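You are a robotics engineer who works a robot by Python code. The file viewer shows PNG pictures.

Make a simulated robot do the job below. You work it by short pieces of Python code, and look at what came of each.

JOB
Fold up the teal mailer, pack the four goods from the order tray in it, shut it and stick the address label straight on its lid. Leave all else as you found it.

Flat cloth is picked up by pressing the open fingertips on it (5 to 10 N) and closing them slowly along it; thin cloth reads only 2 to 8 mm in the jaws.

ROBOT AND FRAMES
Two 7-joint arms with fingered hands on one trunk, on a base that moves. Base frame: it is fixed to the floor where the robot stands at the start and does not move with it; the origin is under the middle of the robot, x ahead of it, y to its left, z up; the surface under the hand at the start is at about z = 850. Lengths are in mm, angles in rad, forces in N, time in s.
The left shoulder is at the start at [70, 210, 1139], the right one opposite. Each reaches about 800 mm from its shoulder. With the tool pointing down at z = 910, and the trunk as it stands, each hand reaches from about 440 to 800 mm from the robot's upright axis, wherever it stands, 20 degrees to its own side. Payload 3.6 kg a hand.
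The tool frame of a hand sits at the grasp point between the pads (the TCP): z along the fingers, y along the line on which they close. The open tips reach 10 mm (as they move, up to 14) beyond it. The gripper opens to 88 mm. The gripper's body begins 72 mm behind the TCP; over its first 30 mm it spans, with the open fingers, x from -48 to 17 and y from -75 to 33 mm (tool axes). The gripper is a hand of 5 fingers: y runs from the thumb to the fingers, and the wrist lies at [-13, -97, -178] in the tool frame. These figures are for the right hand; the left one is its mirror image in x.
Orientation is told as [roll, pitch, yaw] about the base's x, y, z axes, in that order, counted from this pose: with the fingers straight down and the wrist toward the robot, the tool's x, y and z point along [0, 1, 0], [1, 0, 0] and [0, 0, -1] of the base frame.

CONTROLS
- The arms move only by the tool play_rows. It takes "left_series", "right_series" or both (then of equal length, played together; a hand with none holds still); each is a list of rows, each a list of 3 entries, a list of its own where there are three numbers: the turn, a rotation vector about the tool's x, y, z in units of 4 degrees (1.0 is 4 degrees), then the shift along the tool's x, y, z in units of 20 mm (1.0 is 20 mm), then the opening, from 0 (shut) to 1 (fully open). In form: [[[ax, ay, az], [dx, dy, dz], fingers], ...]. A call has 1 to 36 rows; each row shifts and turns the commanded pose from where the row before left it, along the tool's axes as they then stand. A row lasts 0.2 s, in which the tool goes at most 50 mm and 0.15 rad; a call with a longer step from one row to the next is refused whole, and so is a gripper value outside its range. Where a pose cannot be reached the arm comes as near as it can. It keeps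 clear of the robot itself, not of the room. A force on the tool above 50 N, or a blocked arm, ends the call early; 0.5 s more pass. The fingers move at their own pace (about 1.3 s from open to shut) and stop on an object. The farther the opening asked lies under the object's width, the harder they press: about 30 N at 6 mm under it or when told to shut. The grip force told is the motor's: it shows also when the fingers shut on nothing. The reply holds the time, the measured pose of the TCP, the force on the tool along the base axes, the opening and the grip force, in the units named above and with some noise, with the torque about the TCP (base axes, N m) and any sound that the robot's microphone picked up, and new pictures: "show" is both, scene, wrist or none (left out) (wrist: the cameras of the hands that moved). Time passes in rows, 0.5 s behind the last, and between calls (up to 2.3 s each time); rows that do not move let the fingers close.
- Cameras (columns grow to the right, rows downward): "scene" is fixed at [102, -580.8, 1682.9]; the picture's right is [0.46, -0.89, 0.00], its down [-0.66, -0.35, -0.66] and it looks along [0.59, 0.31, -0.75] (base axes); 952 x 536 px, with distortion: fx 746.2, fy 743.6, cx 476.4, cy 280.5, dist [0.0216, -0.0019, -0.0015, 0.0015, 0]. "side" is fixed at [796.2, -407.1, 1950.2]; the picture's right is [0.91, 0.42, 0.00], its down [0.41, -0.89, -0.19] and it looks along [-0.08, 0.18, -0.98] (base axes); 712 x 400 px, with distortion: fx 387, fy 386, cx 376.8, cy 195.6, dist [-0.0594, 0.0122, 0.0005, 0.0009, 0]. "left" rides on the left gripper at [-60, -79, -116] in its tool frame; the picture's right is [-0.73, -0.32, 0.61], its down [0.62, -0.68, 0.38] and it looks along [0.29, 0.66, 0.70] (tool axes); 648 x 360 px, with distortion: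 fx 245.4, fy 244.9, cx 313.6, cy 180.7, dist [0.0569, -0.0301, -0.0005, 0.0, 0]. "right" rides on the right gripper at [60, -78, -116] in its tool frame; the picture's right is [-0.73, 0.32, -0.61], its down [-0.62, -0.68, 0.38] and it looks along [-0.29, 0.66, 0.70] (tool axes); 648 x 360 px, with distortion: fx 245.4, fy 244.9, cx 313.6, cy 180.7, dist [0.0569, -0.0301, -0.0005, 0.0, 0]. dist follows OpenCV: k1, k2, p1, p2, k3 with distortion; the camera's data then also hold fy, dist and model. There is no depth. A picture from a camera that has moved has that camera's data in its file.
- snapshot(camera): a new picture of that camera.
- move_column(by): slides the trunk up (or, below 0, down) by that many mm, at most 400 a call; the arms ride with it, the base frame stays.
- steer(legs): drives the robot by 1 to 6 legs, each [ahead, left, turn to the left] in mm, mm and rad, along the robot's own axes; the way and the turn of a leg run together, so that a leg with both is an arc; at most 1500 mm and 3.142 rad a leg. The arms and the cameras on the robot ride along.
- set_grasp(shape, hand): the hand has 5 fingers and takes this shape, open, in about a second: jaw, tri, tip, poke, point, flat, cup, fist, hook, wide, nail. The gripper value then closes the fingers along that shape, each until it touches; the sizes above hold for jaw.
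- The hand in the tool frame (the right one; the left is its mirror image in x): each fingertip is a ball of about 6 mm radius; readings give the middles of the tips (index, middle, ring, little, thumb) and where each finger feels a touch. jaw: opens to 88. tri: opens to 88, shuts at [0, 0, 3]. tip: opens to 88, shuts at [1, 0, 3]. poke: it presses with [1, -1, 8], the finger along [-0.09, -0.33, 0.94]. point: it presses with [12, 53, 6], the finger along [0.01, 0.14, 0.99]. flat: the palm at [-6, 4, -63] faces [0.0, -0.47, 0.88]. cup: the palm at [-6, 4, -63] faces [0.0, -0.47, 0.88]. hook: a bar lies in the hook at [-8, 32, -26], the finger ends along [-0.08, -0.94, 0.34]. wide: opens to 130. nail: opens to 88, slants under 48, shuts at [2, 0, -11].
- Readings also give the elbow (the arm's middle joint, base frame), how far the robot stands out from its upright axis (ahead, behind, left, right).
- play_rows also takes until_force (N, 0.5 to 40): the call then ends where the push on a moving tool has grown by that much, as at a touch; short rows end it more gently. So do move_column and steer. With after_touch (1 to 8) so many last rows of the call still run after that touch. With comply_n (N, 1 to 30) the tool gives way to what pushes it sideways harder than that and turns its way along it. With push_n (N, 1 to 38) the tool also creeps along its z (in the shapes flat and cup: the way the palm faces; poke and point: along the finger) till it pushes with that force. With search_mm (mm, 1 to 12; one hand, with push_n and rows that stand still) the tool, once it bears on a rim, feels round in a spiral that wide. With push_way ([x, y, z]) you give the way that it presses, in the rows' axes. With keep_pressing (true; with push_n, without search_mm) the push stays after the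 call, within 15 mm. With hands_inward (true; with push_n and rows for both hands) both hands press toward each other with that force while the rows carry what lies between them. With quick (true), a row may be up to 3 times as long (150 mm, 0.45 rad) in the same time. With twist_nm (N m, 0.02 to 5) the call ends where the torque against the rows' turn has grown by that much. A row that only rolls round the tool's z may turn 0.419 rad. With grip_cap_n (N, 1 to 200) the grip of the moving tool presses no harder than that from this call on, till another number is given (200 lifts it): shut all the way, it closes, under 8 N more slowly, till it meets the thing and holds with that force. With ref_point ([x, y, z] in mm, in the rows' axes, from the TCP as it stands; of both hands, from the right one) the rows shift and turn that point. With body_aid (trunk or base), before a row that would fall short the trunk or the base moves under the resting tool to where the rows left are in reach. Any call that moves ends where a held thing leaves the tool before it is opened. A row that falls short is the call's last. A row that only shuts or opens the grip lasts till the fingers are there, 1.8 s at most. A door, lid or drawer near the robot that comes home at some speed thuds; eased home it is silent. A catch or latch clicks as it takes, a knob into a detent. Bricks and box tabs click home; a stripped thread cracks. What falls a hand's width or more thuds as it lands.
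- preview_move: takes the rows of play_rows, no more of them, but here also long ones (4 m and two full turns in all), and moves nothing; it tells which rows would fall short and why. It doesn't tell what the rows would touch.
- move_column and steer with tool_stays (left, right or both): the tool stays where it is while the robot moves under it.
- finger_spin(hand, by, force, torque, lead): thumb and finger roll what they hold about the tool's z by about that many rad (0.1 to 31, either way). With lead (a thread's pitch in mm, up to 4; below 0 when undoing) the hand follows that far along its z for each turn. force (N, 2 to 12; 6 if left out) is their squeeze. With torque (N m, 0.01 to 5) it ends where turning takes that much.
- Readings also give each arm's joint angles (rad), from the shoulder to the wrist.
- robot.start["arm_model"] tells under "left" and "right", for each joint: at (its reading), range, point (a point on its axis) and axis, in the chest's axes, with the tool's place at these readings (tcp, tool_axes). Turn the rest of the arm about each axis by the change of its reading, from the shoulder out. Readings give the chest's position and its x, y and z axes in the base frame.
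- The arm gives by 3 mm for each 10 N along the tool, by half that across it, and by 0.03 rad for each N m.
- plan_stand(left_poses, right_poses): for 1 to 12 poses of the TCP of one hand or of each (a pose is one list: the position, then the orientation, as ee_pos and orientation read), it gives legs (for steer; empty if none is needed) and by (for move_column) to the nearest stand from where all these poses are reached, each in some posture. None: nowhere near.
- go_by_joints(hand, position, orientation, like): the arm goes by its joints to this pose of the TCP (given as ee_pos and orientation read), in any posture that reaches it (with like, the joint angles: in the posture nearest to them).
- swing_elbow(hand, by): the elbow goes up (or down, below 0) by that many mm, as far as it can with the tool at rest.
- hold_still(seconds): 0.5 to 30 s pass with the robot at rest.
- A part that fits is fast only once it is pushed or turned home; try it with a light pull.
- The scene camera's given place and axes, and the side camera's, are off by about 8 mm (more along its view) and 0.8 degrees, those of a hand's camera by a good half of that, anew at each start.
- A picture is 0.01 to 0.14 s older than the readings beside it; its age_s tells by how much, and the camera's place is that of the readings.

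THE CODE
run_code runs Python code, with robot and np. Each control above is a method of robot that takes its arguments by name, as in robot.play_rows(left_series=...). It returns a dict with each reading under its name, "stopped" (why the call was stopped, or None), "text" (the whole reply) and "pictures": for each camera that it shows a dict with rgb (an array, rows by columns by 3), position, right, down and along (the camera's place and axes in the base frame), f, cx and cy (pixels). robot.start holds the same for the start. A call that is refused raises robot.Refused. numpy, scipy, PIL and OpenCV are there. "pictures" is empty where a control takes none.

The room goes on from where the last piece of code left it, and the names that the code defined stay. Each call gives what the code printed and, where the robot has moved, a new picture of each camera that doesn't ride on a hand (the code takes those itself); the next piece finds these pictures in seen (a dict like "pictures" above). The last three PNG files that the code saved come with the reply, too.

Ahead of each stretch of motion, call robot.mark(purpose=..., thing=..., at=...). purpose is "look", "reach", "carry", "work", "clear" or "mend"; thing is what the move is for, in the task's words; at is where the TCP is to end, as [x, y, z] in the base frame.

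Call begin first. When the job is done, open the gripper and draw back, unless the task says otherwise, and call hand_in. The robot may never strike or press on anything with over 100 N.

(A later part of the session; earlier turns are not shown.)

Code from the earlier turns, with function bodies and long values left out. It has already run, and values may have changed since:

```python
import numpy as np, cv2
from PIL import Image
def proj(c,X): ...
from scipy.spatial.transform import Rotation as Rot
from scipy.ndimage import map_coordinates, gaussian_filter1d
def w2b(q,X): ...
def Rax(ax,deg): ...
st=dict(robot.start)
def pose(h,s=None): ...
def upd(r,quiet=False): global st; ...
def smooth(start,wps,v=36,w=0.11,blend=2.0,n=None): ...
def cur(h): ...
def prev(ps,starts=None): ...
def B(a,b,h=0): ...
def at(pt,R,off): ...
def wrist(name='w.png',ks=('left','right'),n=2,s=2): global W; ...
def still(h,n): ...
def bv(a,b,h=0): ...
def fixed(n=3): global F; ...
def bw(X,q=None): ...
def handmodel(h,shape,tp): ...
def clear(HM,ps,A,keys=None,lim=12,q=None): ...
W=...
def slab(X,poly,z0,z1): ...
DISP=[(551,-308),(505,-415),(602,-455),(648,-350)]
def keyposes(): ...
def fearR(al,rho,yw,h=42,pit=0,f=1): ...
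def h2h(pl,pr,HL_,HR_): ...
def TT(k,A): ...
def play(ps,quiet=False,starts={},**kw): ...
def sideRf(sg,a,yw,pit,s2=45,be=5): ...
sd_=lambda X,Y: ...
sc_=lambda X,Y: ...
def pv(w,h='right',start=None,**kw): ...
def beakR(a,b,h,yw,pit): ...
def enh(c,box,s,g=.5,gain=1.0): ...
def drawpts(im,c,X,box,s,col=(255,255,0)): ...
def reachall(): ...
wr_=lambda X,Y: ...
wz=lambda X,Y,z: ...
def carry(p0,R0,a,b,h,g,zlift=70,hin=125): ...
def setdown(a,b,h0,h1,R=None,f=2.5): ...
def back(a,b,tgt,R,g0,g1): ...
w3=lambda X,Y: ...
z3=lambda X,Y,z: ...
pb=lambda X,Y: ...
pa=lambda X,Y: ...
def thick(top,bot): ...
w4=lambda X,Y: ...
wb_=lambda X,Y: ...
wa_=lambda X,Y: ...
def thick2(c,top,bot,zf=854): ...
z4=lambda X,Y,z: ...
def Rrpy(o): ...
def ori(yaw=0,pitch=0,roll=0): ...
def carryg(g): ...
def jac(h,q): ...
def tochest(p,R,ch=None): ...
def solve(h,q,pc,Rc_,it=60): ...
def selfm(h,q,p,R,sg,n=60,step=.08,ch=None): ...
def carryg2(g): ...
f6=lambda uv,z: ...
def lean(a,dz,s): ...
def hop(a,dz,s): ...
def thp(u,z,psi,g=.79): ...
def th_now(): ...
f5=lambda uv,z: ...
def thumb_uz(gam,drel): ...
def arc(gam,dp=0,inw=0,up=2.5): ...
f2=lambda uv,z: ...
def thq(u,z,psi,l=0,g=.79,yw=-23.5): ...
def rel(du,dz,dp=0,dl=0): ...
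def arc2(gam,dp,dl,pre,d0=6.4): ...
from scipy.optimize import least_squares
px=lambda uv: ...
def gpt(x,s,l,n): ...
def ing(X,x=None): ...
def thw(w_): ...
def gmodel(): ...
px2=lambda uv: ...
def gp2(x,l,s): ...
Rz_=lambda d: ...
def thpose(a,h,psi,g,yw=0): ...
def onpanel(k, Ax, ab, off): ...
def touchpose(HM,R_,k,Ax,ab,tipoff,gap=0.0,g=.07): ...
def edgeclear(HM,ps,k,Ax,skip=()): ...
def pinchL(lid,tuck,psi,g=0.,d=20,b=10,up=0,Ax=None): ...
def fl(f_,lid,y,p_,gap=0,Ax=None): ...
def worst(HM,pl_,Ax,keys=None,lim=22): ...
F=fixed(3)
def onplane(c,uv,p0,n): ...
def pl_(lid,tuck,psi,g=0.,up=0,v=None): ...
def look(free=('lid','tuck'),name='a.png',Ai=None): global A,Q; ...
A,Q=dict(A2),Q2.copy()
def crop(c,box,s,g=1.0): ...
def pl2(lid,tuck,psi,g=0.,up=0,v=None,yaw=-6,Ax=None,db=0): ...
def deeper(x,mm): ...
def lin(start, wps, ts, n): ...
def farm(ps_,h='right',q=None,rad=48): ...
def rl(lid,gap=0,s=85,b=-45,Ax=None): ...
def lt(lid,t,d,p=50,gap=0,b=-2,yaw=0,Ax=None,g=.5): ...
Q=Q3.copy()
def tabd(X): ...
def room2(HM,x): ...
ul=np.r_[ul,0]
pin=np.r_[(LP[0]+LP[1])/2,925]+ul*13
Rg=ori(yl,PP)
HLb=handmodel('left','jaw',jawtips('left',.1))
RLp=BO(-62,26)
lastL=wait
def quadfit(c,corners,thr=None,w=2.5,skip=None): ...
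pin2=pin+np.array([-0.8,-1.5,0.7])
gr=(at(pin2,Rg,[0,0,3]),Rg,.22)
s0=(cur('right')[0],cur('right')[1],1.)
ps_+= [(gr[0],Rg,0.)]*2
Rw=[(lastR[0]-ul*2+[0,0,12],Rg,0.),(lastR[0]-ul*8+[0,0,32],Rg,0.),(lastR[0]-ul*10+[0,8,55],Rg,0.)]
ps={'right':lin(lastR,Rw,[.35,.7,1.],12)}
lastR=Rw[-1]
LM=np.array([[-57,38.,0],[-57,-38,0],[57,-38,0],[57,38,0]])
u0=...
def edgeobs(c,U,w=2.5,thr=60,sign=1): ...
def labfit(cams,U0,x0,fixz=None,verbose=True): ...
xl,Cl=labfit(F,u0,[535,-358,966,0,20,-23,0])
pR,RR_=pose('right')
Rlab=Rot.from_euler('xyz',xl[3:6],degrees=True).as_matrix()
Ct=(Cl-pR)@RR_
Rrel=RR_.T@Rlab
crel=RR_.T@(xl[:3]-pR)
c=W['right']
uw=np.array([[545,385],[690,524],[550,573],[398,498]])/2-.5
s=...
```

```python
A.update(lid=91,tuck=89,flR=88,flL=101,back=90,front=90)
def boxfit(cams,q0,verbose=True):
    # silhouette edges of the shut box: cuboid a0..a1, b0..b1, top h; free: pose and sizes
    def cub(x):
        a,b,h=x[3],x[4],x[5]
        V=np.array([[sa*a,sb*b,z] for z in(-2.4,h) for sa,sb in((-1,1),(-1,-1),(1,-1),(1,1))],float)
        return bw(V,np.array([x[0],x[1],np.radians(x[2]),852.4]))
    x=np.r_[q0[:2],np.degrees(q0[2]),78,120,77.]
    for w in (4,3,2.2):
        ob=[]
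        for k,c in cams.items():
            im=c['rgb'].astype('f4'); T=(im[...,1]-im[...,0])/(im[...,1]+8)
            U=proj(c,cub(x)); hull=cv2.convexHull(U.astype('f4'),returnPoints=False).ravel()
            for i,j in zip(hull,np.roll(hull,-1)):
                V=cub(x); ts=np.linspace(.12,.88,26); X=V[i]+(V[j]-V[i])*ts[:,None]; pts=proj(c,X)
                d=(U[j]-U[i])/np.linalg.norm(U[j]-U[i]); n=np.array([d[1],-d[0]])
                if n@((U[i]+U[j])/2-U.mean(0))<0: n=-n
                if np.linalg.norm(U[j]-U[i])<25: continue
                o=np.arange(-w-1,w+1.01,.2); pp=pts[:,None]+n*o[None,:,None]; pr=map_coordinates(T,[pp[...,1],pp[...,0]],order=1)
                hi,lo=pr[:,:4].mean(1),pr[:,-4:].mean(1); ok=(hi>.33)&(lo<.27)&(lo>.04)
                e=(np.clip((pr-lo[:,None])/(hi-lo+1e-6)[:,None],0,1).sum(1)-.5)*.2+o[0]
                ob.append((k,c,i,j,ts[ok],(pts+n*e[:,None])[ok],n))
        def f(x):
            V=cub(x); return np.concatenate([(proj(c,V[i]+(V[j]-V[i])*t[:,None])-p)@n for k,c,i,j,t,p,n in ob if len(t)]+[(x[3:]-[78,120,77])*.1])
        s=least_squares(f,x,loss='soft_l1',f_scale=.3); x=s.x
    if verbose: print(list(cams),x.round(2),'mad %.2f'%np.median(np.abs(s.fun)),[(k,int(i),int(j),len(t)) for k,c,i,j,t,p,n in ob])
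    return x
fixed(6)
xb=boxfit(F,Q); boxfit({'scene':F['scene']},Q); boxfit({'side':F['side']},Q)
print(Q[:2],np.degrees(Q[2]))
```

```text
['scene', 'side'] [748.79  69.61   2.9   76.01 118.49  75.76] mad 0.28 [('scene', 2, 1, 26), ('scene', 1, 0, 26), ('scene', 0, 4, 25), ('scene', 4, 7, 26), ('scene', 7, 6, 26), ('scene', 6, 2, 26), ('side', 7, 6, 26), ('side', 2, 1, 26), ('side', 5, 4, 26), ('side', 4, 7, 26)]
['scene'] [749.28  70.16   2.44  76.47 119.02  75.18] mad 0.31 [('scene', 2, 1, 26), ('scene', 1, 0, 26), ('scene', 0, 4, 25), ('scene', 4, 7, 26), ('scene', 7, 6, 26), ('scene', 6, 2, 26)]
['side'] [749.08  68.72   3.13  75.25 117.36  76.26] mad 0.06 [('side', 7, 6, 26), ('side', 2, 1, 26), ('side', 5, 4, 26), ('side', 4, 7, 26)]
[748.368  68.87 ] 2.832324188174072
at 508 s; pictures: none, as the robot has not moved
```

```python
Q=np.array([748.9,69.4,np.radians(2.9),852.4]); A.update(lid=92,tuck=88)
HRt=handmodel('right','tri',np.array([[7.4,3,2.9],[-7.4,3,2.7],[-21,-5,-50],[-30,-5,-56],[0.2,-6.5,2.1]]))
def Rlb(tilt,dyaw=0): return Rax('z',np.degrees(Q[2])+dyaw)@Rax('y',tilt)
far_t=crel+Rrel@np.array([57.,0,0]); pin_t=crel+Rrel@np.array([-46.,0,0])
print(far_t.round(1),pin_t.round(1))
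Rh=Rlb(25)@Rrel.T
hov=(at(B(57.5,-20,77+12),Rh,far_t),Rh,0.)
print(w2b(Q,hov[0]).round(1),hov[0].round(1))
Rw=[(np.array([515,-255,987.]),Rlb(21,-17)@Rrel.T,0.),(np.array([600,-85,992.]),Rlb(23,-5)@Rrel.T,0.),(hov[0]+bv(-30,-8,6),Rh,0.),hov]
pR_=smooth(lastR,Rw,v=30,w=.08)
r=prev({'right':pR_},{'right':lastR})
o,qq=farm(pR_)
for x,oo in zip(pR_,o):
    Cx=x[0]+Ct@x[1].T; E_=np.vstack([np.linspace(Cx[i],Cx[(i+1)%4],12) for i in range(4)]); Eb=w2b(Q,E_)
    dbox=np.linalg.norm(np.maximum(np.abs(Eb-[0,0,38])-[78,120,39],0),axis=1).min()
    rr=room2(HRt,x); print(x[0].round(0),oo,rr['disp'],rr['table'],'label-disp %d label-box %d'%(slab(E_,DISP,850,922).min(),dbox),h2h(lastL,x,HLb,HRt))
for tl in (25,16,13,11):
    x=(at(B(57.5-103*np.cos(np.radians(tl)),-20,77+103*np.sin(np.radians(tl))),Rh,pin_t),Rh,0.)
    print(tl,w2b(Q,x[0]).round(1),clear(HRt,x,A,lim=20),room2(HRt,x)['table'],farm([x],q=qq)[0])
```

```text
[  0.2 -10.7 105.3] [ 0.6 -2.1  2.6]
[-37.6 -20.8 135.4] [712.4  46.7 987.8]
preview: every row is in reach
right fingertips at the last pose, as now bent (base frame): [[714.0, 54.0, 990.0], [715.0, 39.0, 990.0], [658.0, 24.0, 1001.0], [654.0, 14.0, 1002.0], [711.0, 48.0, 983.0]]
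[ 497. -334.  982.] ([43.0, -369.0, 998.0], 187, 152, 0.17, 0) ('thumb', 60) ('flange', 84) label-disp 20 label-box 290 510
[ 501. -314.  983.] ([61.0, -390.0, 994.0], 191, 156, 0.16, 0) ('thumb', 63) ('flange', 86) label-disp 22 label-box 267 494
[ 508. -286.  985.] ([78.0, -394.0, 983.0], 196, 161, 0.15, 0) ('thumb', 68) ('flange', 90) label-disp 25 label-box 234 470
[ 516. -259.  987.] ([92.0, -388.0, 970.0], 200, 165, 0.15, 0) ('thumb', 78) ('flange', 92) label-disp 27 label-box 201 447
[ 526. -233.  988.] ([107.0, -377.0, 956.0], 201, 169, 0.17, 0) ('middle', 92) ('flange', 92) label-disp 48 label-box 169 424
[ 539. -207.  988.] ([123.0, -363.0, 943.0], 201, 172, 0.2, 0) ('middle', 109) ('flange', 91) label-disp 76 label-box 138 401
[ 552. -181.  989.] ([139.0, -348.0, 931.0], 203, 177, 0.23, 0) ('little', 129) ('flange', 90) label-disp 103 label-box 107 378
[ 565. -156.  990.] ([156.0, -333.0, 921.0], 207, 183, 0.27, 0) ('little', 145) ('flange', 89) label-disp 129 label-box 77 351
[ 578. -130.  991.] ([173.0, -317.0, 912.0], 213, 187, 0.32, 0) ('little', 164) ('wrist', 88) label-disp 156 label-box 49 323
[ 590. -104.  991.] ([191.0, -301.0, 906.0], 216, 191, 0.37, 0) ('little', 186) ('wrist', 84) label-disp 183 label-box 26 294
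[605. -79. 992.] ([210.0, -285.0, 902.0], 218, 192, 0.43, 0) ('flange', 205) ('wrist', 80) label-disp 209 label-box 19 265
[620. -55. 992.] ([231.0, -269.0, 900.0], 218, 191, 0.5, 0) ('flange', 220) ('wrist', 76) label-disp 235 label-box 19 237
[636. -32. 993.] ([253.0, -254.0, 900.0], 215, 188, 0.46, 0) ('flange', 237) ('wrist', 72) label-disp 261 label-box 18 208
[652.  -8. 993.] ([276.0, -239.0, 902.0], 211, 182, 0.42, 0) ('wrist', 254) ('wrist', 68) label-disp 288 label-box 18 180
[669.  16. 993.] ([300.0, -226.0, 907.0], 203, 174, 0.37, 0) ('wrist', 268) ('wrist', 65) label-disp 315 label-box 18 151
[688.  35. 992.] ([325.0, -215.0, 915.0], 191, 161, 0.33, 0) ('wrist', 280) ('wrist', 59) label-disp 339 label-box 16 125
[705.  44. 989.] ([344.0, -209.0, 922.0], 178, 148, 0.31, 0) ('wrist', 286) ('wrist', 52) label-disp 354 label-box 13 109
[712.  47. 988.] ([353.0, -208.0, 925.0], 172, 141, 0.31, 0) ('wrist', 287) ('wrist', 50) label-disp 359 label-box 11 104
25 [-37.6 -20.8 123.4] {} ('wrist', 38) [([354.0, -210.0, 925.0], 171, 140, 0.32, 0)]
16 [-43.3 -20.8 108.2] {'front': ('thumb', 10.1), 'lid': ('thumb', 15.0), 'tuck': ('thumb', 15.0)} ('wrist', 25) [([348.0, -211.0, 923.0], 175, 144, 0.32, 0)]
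13 [-44.6 -20.8 103. ] {'front': ('thumb', 5.1), 'lid': ('thumb', 10.2), 'tuck': ('thumb', 10.2)} ('wrist', 20) [([347.0, -211.0, 922.0], 176, 145, 0.32, 0)]
11 [-45.4 -20.8  99.5] {'front': ('thumb', 1.8), 'lid': ('thumb', 6.8), 'tuck': ('thumb', 6.8)} ('wrist', 17) [([346.0, -211.0, 922.0], 177, 146, 0.32, 0)]
at 508 s; pictures: scene, side
```

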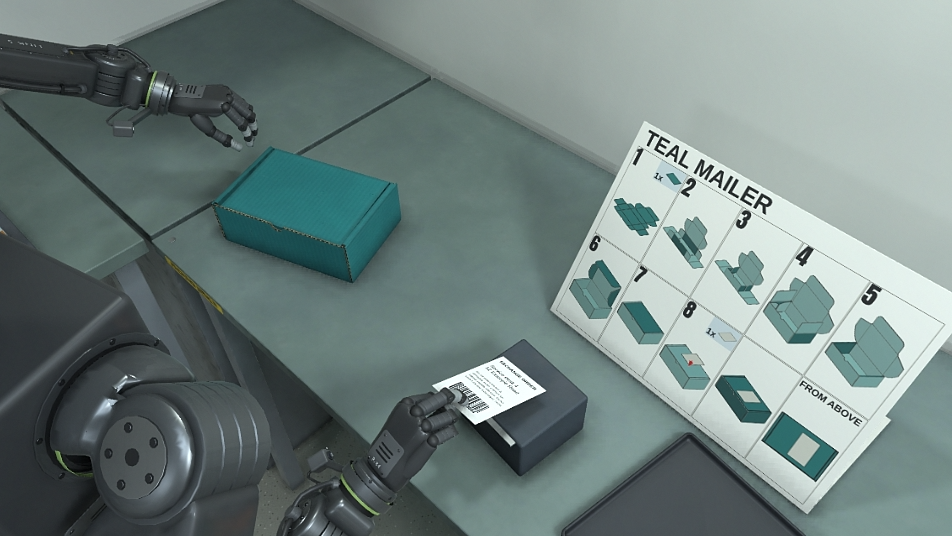

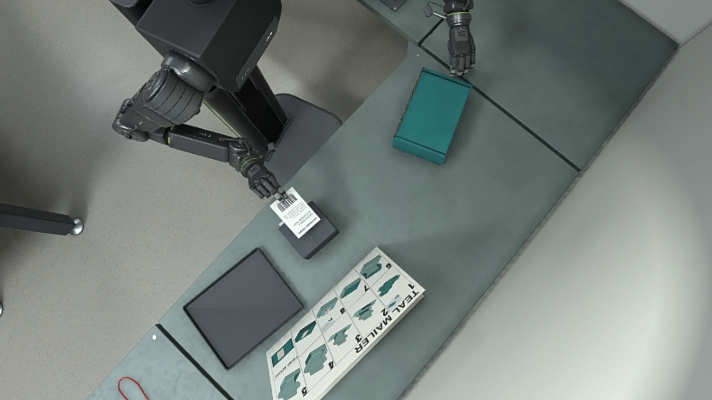

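```python
robot.mark(purpose='carry',thing='address label',at=hov[0].round().tolist())
r=play({'right':pR_},starts={'right':lastR})
lastR=hov
print(st['right_elbow'],st['right_fingertips'])
fixed(4); wrist('w.png',n=2,s=2)
def labguess():
    pR,RR_=pose('right'); return np.r_[pR+RR_@crel,Rot.from_matrix(RR_@Rrel).as_euler('xyz',degrees=True),0]
g0=labguess(); print('guess',g0.round(1))
xl,Cl=labfit(F,None,g0); print(w2b(Q,Cl).round(1))
def labshow(Cl,name='b.png'):
    E_=np.vstack([np.linspace(Cl[i],Cl[(i+1)%4],14) for i in range(4)]); ims=[]
    for k,box,s in(('scene',(200,120,410,295),5),('side',(375,55,485,175),8)):
        im=crop(F[k],box,s,.85).copy(); drawpts(im,F[k],E_,np.array(box),s,(255,0,0)); ims.append(cv2.resize(im,(int(im.shape[1]*880/im.shape[0]),880)))
    Image.fromarray(np.hstack(ims)).save(name)
labshow(Cl)
```

```text
t 513.1 stopped: None
  L [756.2, 175.0, 987.2] box [ 12.6 105.1 134.8] rpy [ -0.5 -26.  -59.1] F [-0.9, 0.5, 0.5] w 8.1 g 0.0
  R [711.4, 47.9, 989.0] box [-38.5 -19.6 136.6] rpy [ 16.7 -68.9 -15.6] F [-0.3, 0.2, 0.0] w 0.0 g 9.5
   | right_touch: [[5.9, -3.0, 3.0], [-6.8, -0.7, 1.5], -, -, [-0.3, -2.4, 2.7]]
   | right joints allow a turn about the tool's z of: [0.0, -3.84]
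   | stops so far: 1, the hardest at 52 N
[365.9, -215.3, 927.4] [[7.4, 0.8, 2.9], [-6.7, 2.1, 2.4], [-21.1, -4.6, -55.4], [-30.7, -4.3, -59.1], [0.2, -6.2, 2.1]]
guess [754.8  50.6 966.8   0.2  24.9   2.6   0. ]
label [752.08  47.07 965.47  -1.46  26.71   0.73   0.14] mad 0.043 {'scene': [6, 23, 13, 8], 'side': [10, 24, 24, 23]}
[[-47.9  17.6 137.9]
 [-50.  -58.6 139.6]
 [ 52.  -62.5  88.3]
 [ 54.1  13.7  86.5]]
at 513 s; pictures: scene, side, w.png, b.png
```

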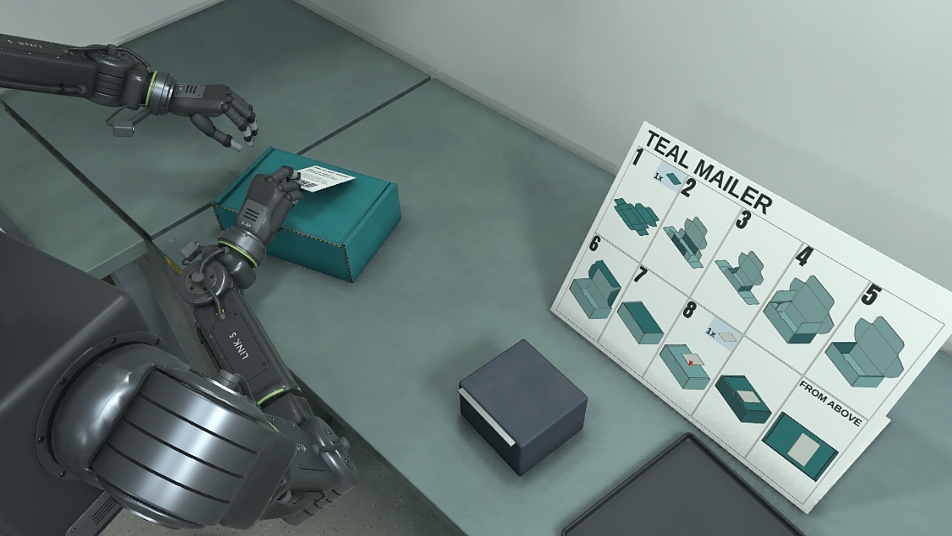

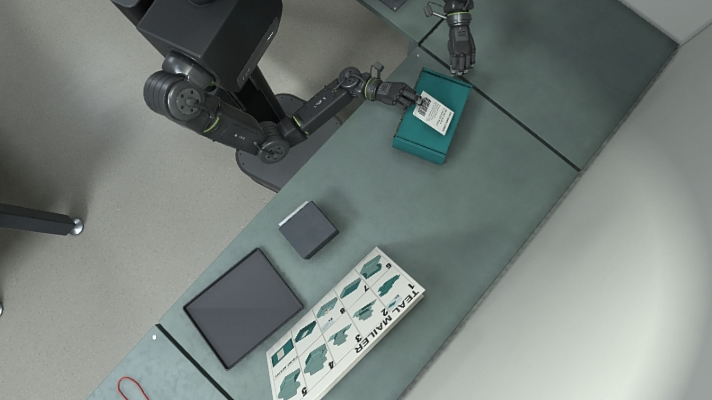

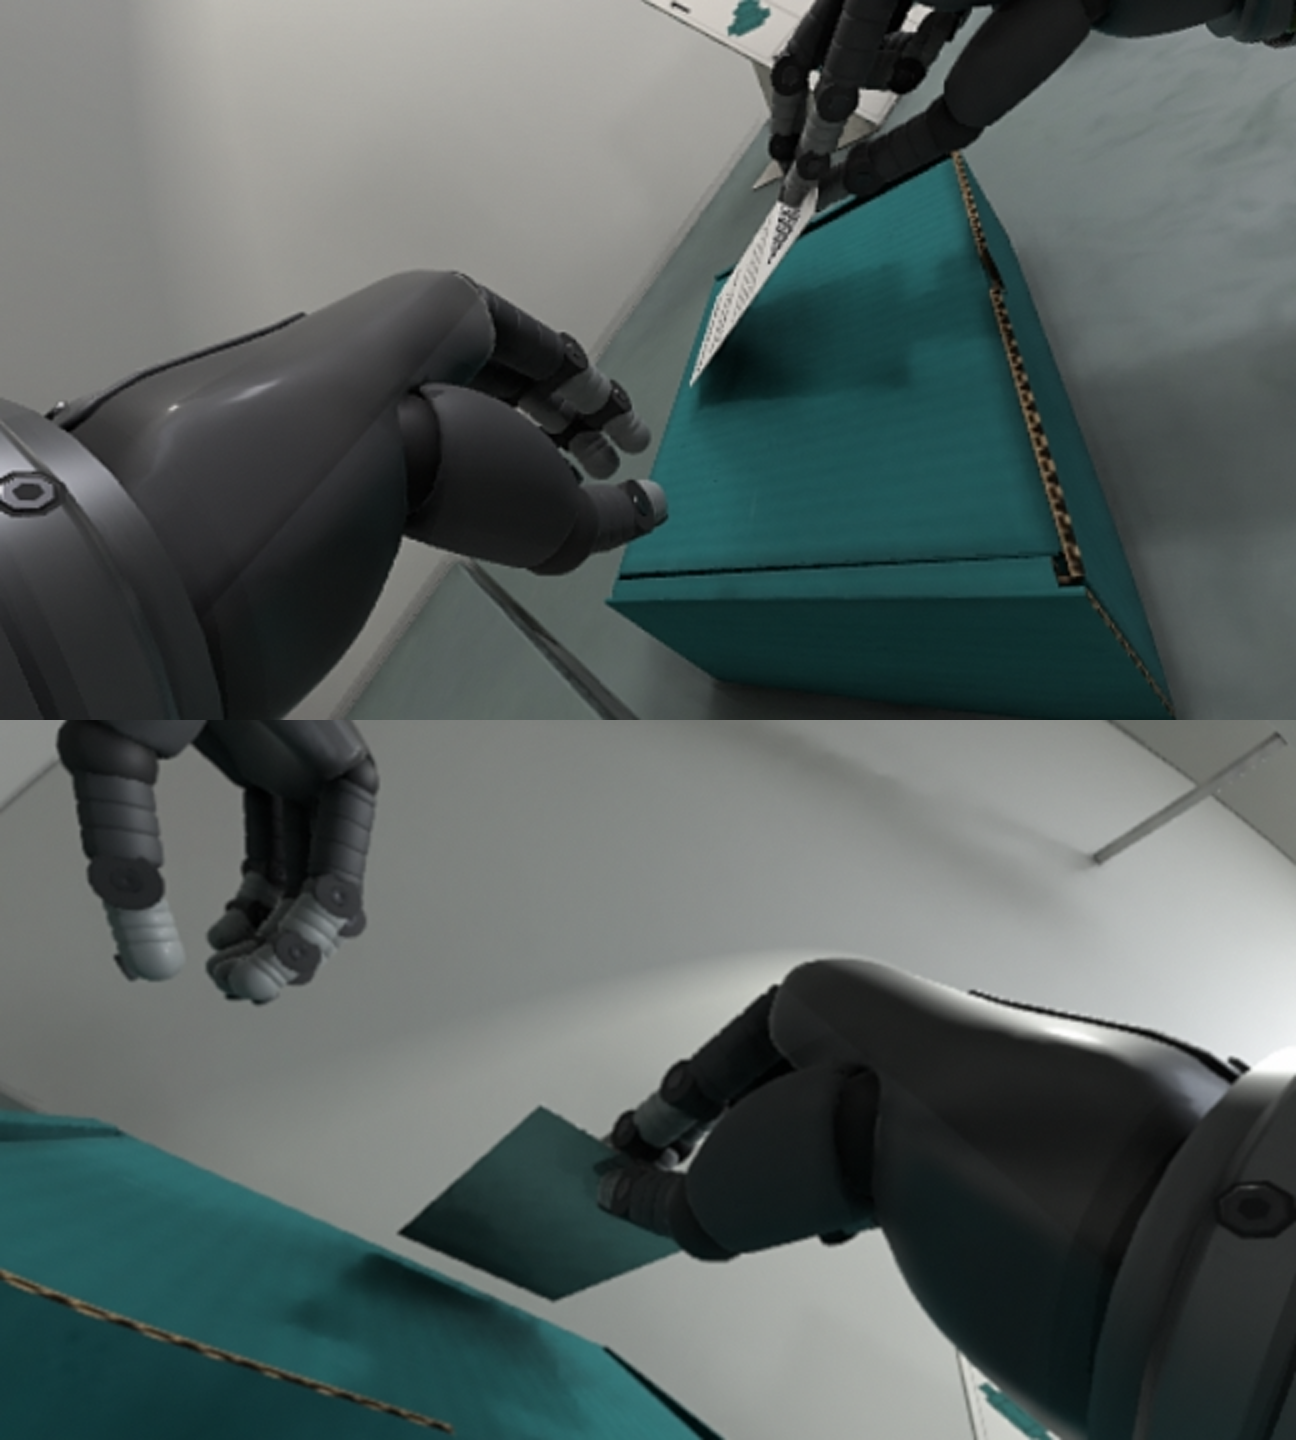

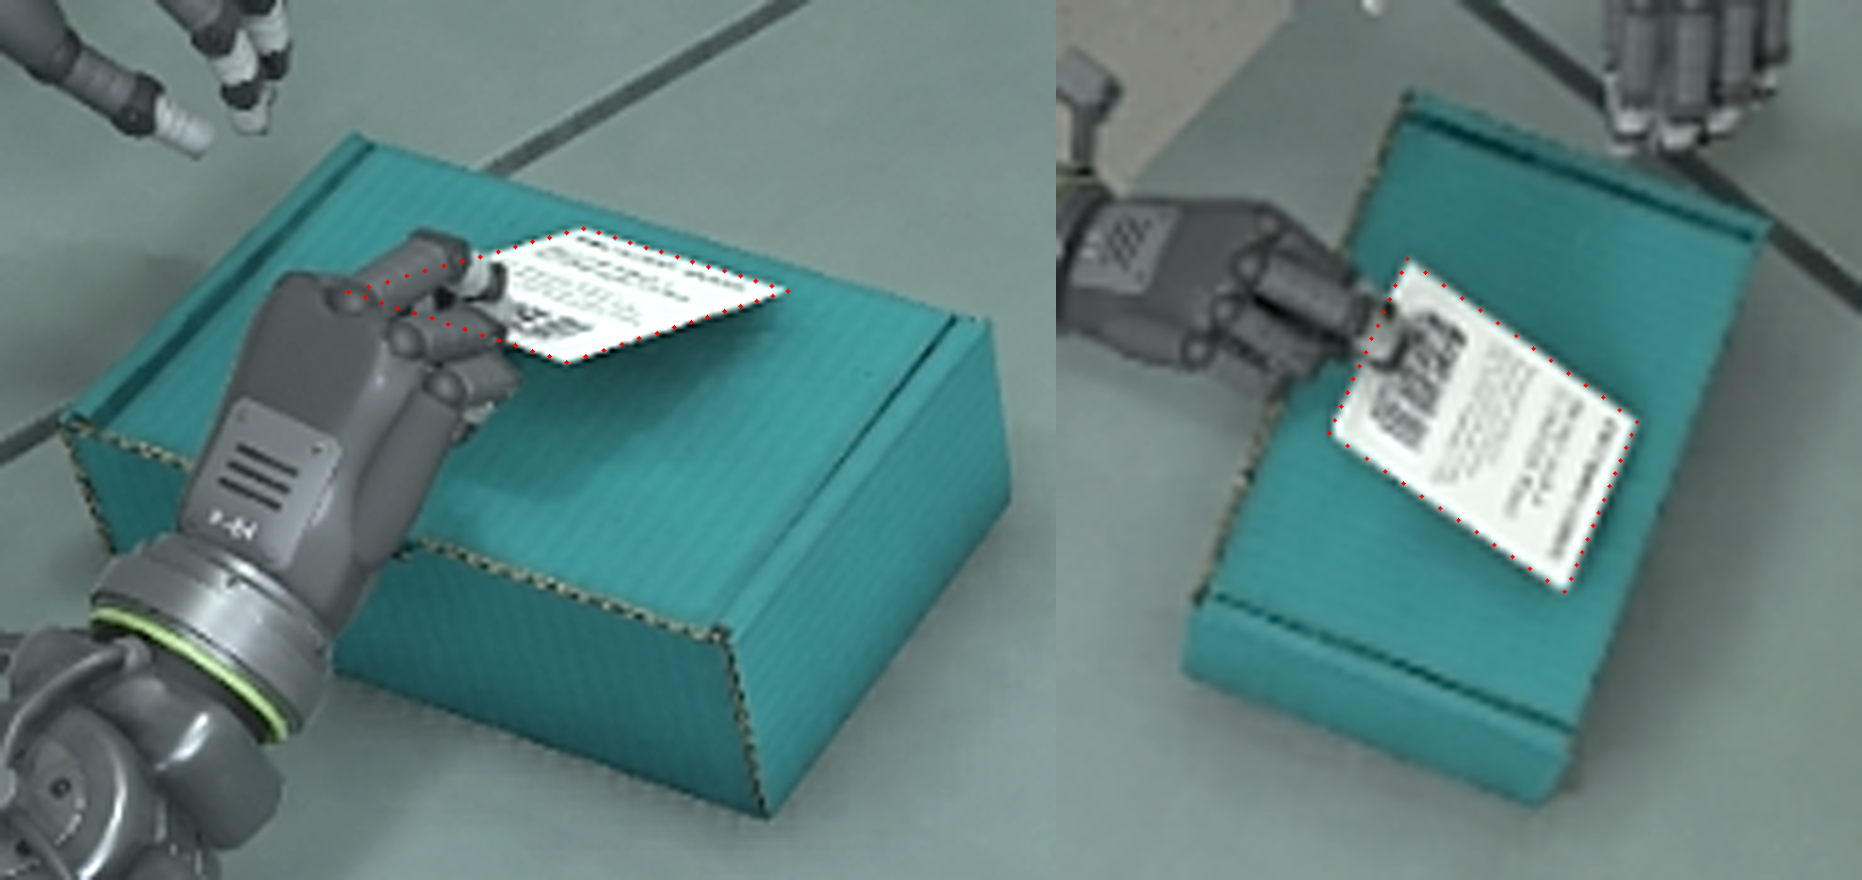

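```python
Rlab=Rot.from_euler('xyz',xl[3:6],degrees=True).as_matrix()
Rrel2=lastR[1].T@Rlab; crel2=lastR[1].T@(xl[:3]-lastR[0])
far_t=crel2+Rrel2@np.array([57.,0,0]); pin_t=crel2+Rrel2@np.array([-46.,0,0]); print(far_t.round(1),pin_t.round(1))
Rh=Rlb(26.7)@Rrel2.T
def lp(tl,up=0,g=0.): return (at(B(58.5-103*np.cos(np.radians(tl)),-20,76.5+up+103*np.sin(np.radians(tl))),Rh,pin_t),Rh,g)
Rw=[lp(26.7,3),lp(22),lp(17),lp(13.5)]
for x in Rw: print(w2b(Q,x[0]).round(1),clear(HRt,x,A,lim=20),room2(HRt,x)['table'])
thL=np.array([-2.8,-14.0,10.5])   # left thumb's touch point (mirror of the right one on the lid)
def lq(a,b,h,g=.1,R_=None): 
    R_=RLp if R_ is None else R_; return (at(B(a,b,h),R_,thL),R_,g)
sL=(cur('left')[0],lastL[1],.1)
Lw=[lq(28,45,118),lq(42,-8,104),lq(43,-19,95),lq(43,-20,92)]
ts=[.33,.58,.8,1.]
ps={'right':lin(lastR,Rw,ts,13),'left':lin(sL,Lw,ts,13)}
r=prev(ps,{'right':lastR,'left':sL})
print('hand-hand',[h2h(a_,b_,HLb,HRt) for a_,b_ in zip(ps['left'],ps['right'])], h2h(lq(43,-20,78),Rw[-1],HLb,HRt))
Xh=Lw[-1][0]+HLb[0][:,:3]@RLp.T; Xb=w2b(Q,Xh); gapl=Xb[:,2]-HLb[0][:,3]-(76.5+np.clip(58.5-Xb[:,0],0,114)*np.tan(np.radians(13.5))); 
for nme in ('thumb','index','middle','thenar','cam'): m=HLb[1]==nme; i=gapl[m].argmin(); print(nme,Xb[m][i].round(0),gapl[m].min().round(1))
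```

```text
[ -4.5 -13.2 101.5] [-0.3 -2.  -0.8]
[-32.1 -19.9 127.4] {} ('wrist', 40)
[-35.6 -19.9 116.7] {'front': ('thenar', 15.6)} ('wrist', 30)
[-38.6 -19.9 108.2] {'front': ('thumb', 9.3), 'lid': ('thumb', 14.3), 'tuck': ('thumb', 14.3)} ('wrist', 23)
[-40.2 -19.9 102.2] {'front': ('thumb', 3.6), 'lid': ('thumb', 8.7), 'tuck': ('thumb', 8.7)} ('wrist', 17)
preview: every row is in reach
left fingertips at the last pose, as now bent (base frame): [[800.0, 35.0, 961.0], [812.0, 42.0, 961.0], [824.0, 50.0, 964.0], [833.0, 60.0, 973.0], [795.0, 54.0, 952.0]]
right fingertips at the last pose, as now bent (base frame): [[711.0, 55.0, 957.0], [712.0, 41.0, 957.0], [656.0, 24.0, 969.0], [652.0, 13.0, 968.0], [708.0, 49.0, 950.0]]
hand-hand [95, 86, 76, 67, 62, 61, 57, 55, 54, 54, 55, 56, 56] 53
thumb [ 45. -18. 101.] 14.7
index [ 50. -37. 110.] 25.2
middle [ 62. -31. 109.] 26.9
thenar [ 27.  17. 131.] 34.6
cam [-69.  61. 182.] 58.4
at 513 s; pictures: scene, side
```

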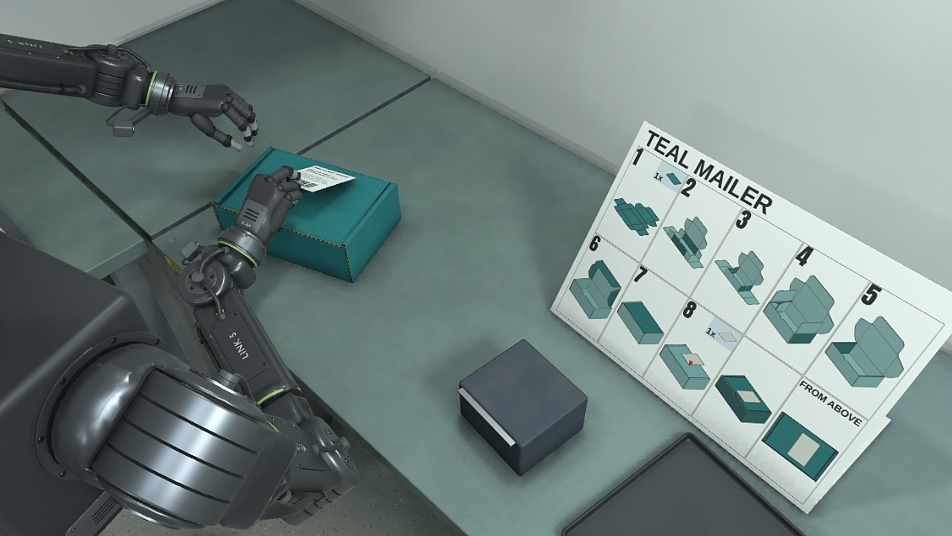

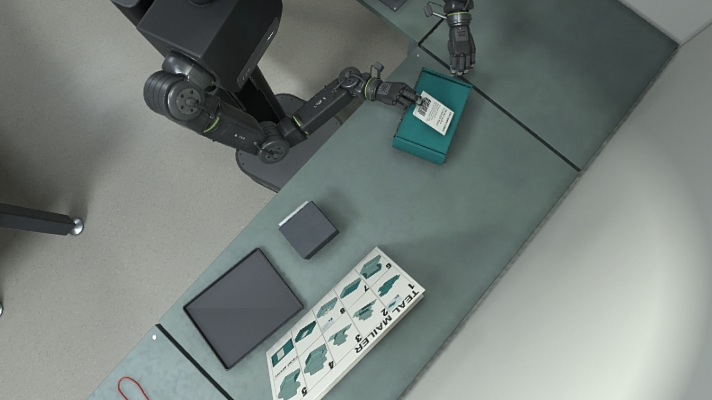

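```python
Rw=[lp(26.7,3),lp(22),lp(17.5),lp(14.5)]
ps={'right':lin(lastR,Rw,ts,13),'left':lin(sL,Lw,ts,13)}
robot.mark(purpose='carry',thing='address label',at=Rw[-1][0].round().tolist())
r=play(ps,starts={'right':lastR,'left':sL})
lastR=Rw[-1]; lastL=Lw[-1]
print(st['right_fingertips'])
fixed(4); wrist('w.png',n=2,s=2)
g0=np.r_[B(58.5-57*np.cos(np.radians(14.5)),-20,76.5+57*np.sin(np.radians(14.5))),0,14.5,2.9,0]
xl,Cl=labfit(F,None,g0); print(w2b(Q,Cl).round(1)); labshow(Cl)
```

```text
t 516.2 stopped: None
  L [799.6, 46.6, 960.1] box [ 49.5 -25.3 107.7] rpy [ -0.5 -26.  -59.1] F [0.3, -0.1, -0.5] w 8.1 g 0.0
  R [708.1, 48.6, 957.4] box [-41.8 -18.7 105. ] rpy [ 19.5 -68.4 -16.7] F [-0.1, -0.1, 0.3] w 0.0 g 10.6
   | right_touch: [[7.4, -1.7, 3.6], [-8.0, -1.0, 2.8], -, -, [0.1, -2.0, 0.6]]
   | left joints allow a turn about the tool's z of: [1.222, -3.316]
   | right joints allow a turn about the tool's z of: [0.175, -3.491]
   | stops so far: 1, the hardest at 52 N
[[7.4, 2.1, 3.6], [-7.7, 3.1, 3.0], [-21.1, -4.6, -55.4], [-30.7, -4.3, -59.1], [0.2, -6.2, 2.1]]
label [753.28  50.11 945.28   2.03  13.85   3.88  -0.04] mad 0.063 {'scene': [6, 24, 8, 9], 'side': [12, 24, 8, 17]}
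[[-52.2  17.5 107.8]
 [-51.6 -58.4 105.2]
 [ 59.  -56.5  77.9]
 [ 58.4  19.4  80.6]]
at 516 s; pictures: scene, side, w.png, b.png
```

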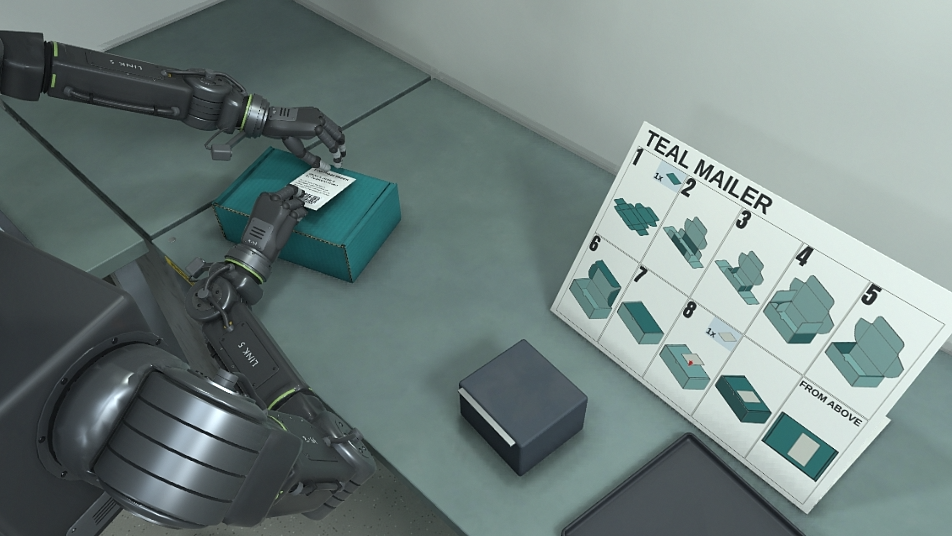

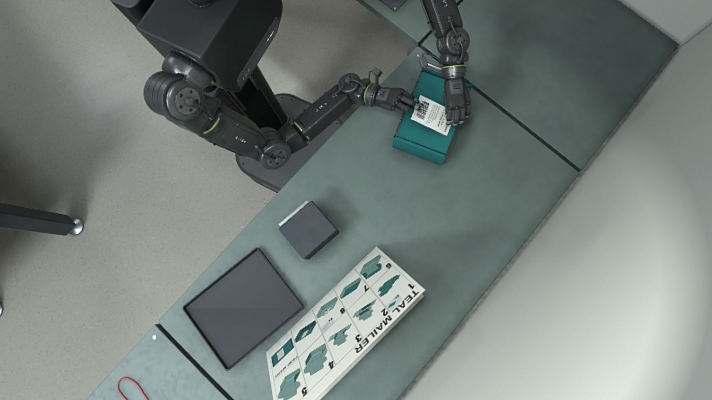

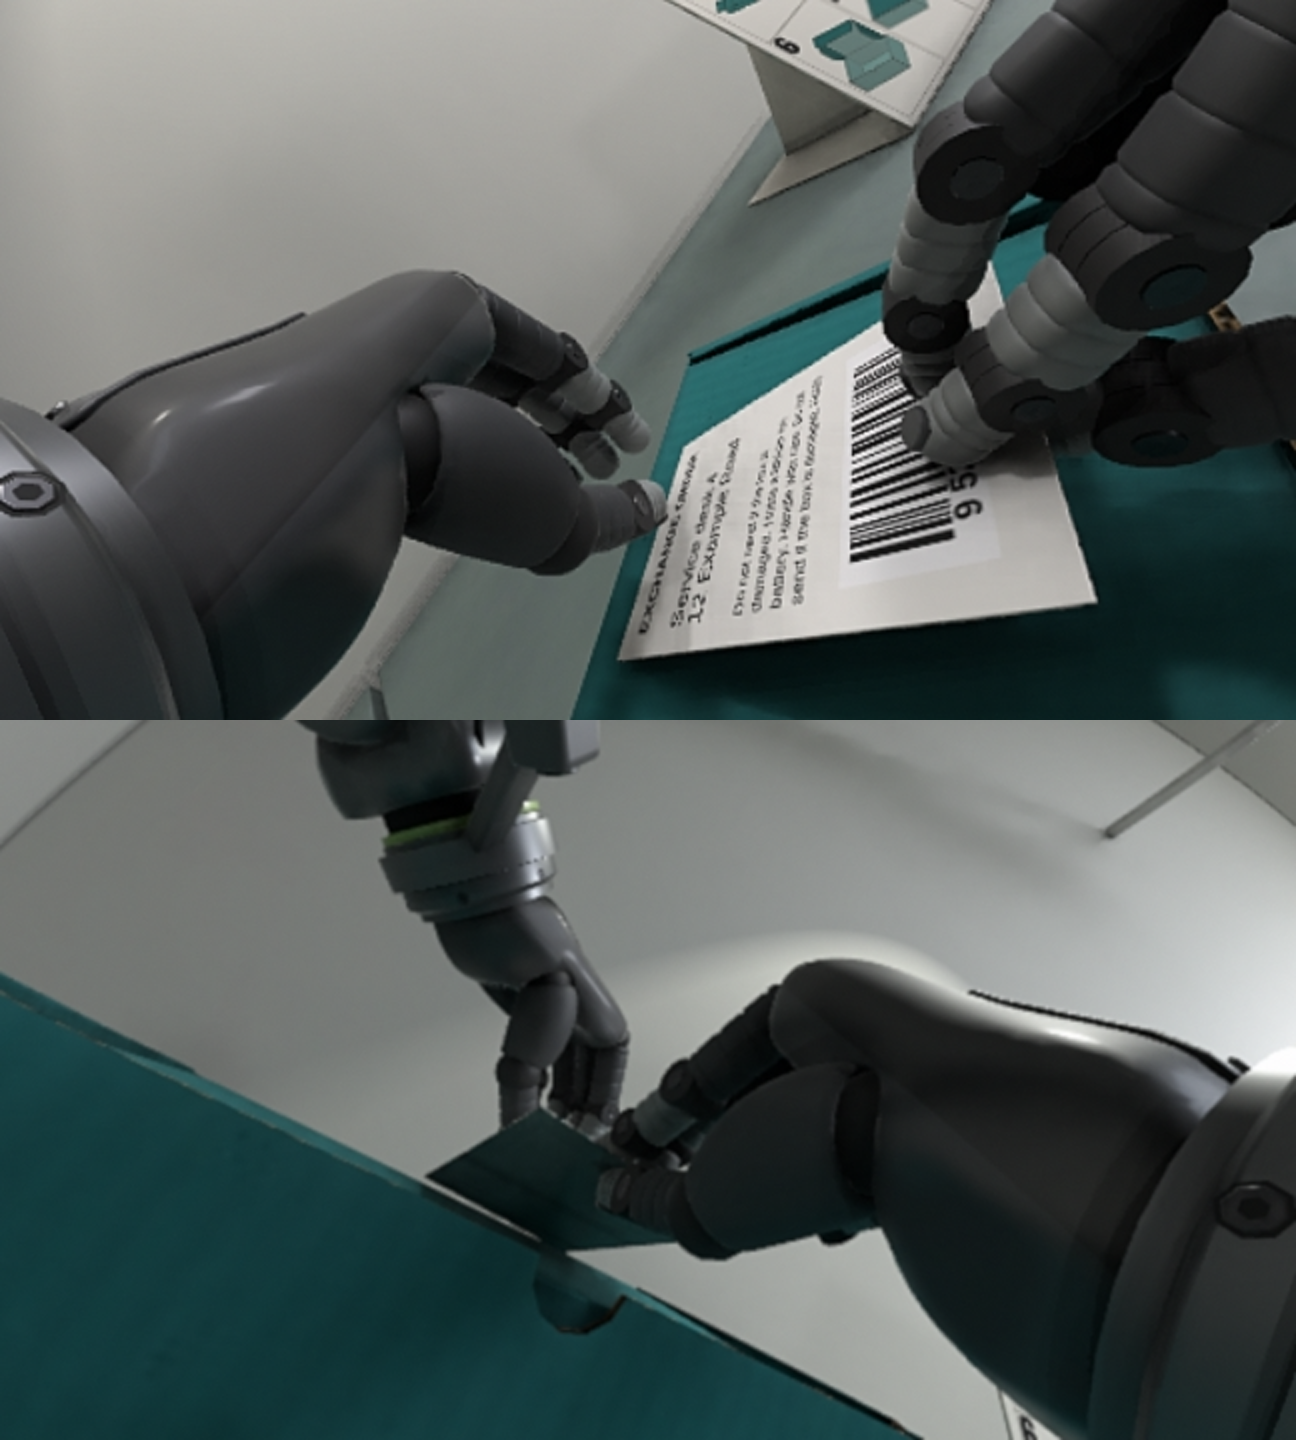

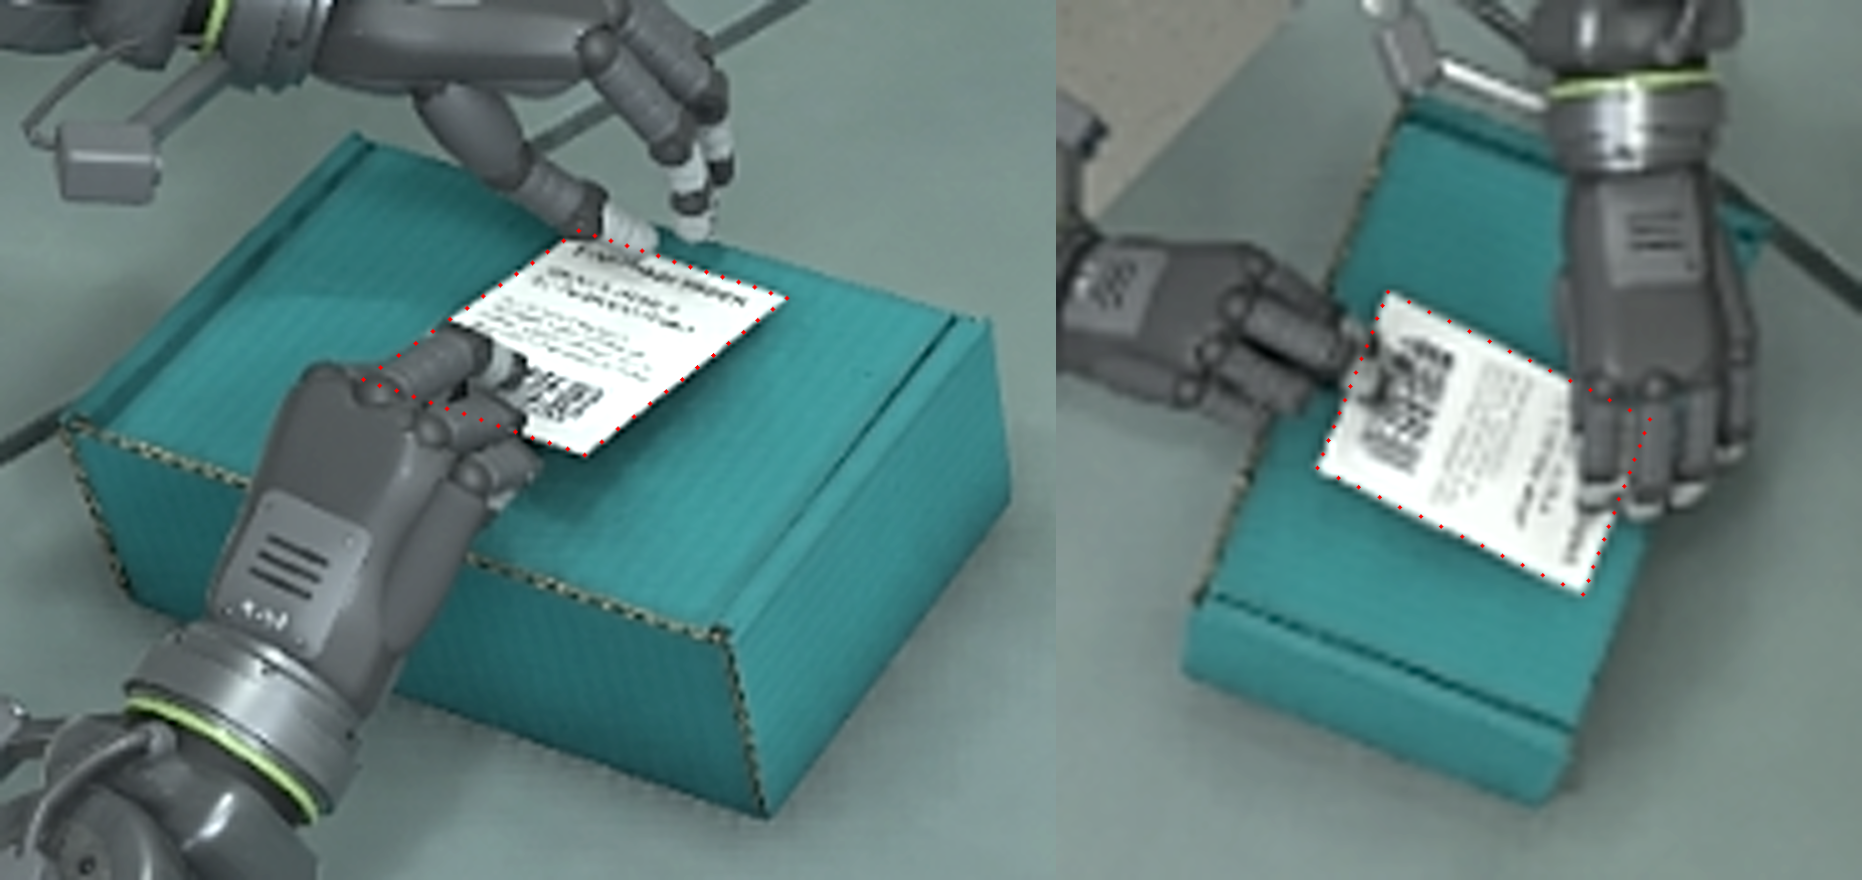

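```python
cfar=B(58.5,-19,77.5); dR=Rot.from_rotvec(np.radians([0,0,-0.7])).as_matrix()@Rot.from_rotvec(np.radians(-1.5)*Rlb(14)[:,0]).as_matrix()
Rn=(cfar+dR@(lastR[0]-cfar),dR@lastR[1],0.); print((Rn[0]-lastR[0]).round(1))
Ln=lq(44,-19.5,83)
ps={'right':lin(lastR,[Rn],[1.],4),'left':lin(lastL,[Ln],[1.],4)}
robot.mark(purpose='work',thing='address label',at=lq(44,-19.5,81)[0].round().tolist())
r=play(ps,starts={'right':lastR,'left':lastL},until_force=4)
lastR=Rn; lastL=Ln
down=(RLp.T@np.array([0,0,-1.])).round(3).tolist()
r=upd(robot.play_rows(left_series=still('left',6),push_n=3,push_way=down,keep_pressing=True))
fixed(3); wrist('w.png',n=2,s=2)
xl,Cl=labfit(F,None,xl); print(w2b(Q,Cl).round(1)); labshow(Cl)
```

```text
[-0.1  1.2  0. ]
t 517.4 stopped: None
  L [800.3, 47.5, 951.0] box [ 50.2 -24.5  98.6] rpy [ -0.6 -26.  -59.1] F [0.3, 0.3, -0.7] w 8.1 g 0.0
  R [708.7, 48.7, 957.6] box [-41.2 -18.6 105.2] rpy [ 16.3 -68.6 -13.6] F [0.1, 0.5, -0.4] w 0.0 g 9.9
   | right_touch: [[6.3, -2.3, 3.3], [-7.9, -0.8, 2.5], -, -, [0.2, -1.6, 1.1]]
   | left joints allow a turn about the tool's z of: [1.222, -3.316]
   | right joints allow a turn about the tool's z of: [0.175, -3.665]
   | stops so far: 1, the hardest at 52 N
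t 519.0 stopped: None
  L [801.7, 48.9, 947.7] box [ 51.7 -23.1  95.3] rpy [ -0.5 -26.  -59.1] F [-0.9, -0.2, 2.6] w 9.9 g 0.0
  R [708.6, 48.6, 957.5] box [-41.3 -18.7 105.1] rpy [ 16.3 -68.6 -13.6] F [-0.1, -0.5, -0.2] w 0.0 g 10.4
   | left_mean force: [-0.03, 0.31, 1.68]
   | left_still pressing with: 3
   | left_touch: [-, -, -, -, [-2.7, -13.2, 9.9]]
   | right_mean force: [-0.13, -0.11, -0.23]
   | right_touch: [[7.0, -2.0, 3.9], [-7.3, -0.3, 3.6], -, -, [0.3, -2.5, 1.2]]
   | left joints allow a turn about the tool's z of: [1.222, -3.316]
   | stops so far: 1, the hardest at 52 N
label [753.21  50.47 944.42  -0.01  14.32   3.52   0.05] mad 0.053 {'scene': [6, 24, 8, 8], 'side': [13, 24, 7, 17]}
[[-52.3  18.3 106.1]
 [-51.5 -57.8 106.1]
 [ 59.  -56.6  77.9]
 [ 58.2  19.5  77.9]]
at 519 s; pictures: scene, side, w.png, b.png
```

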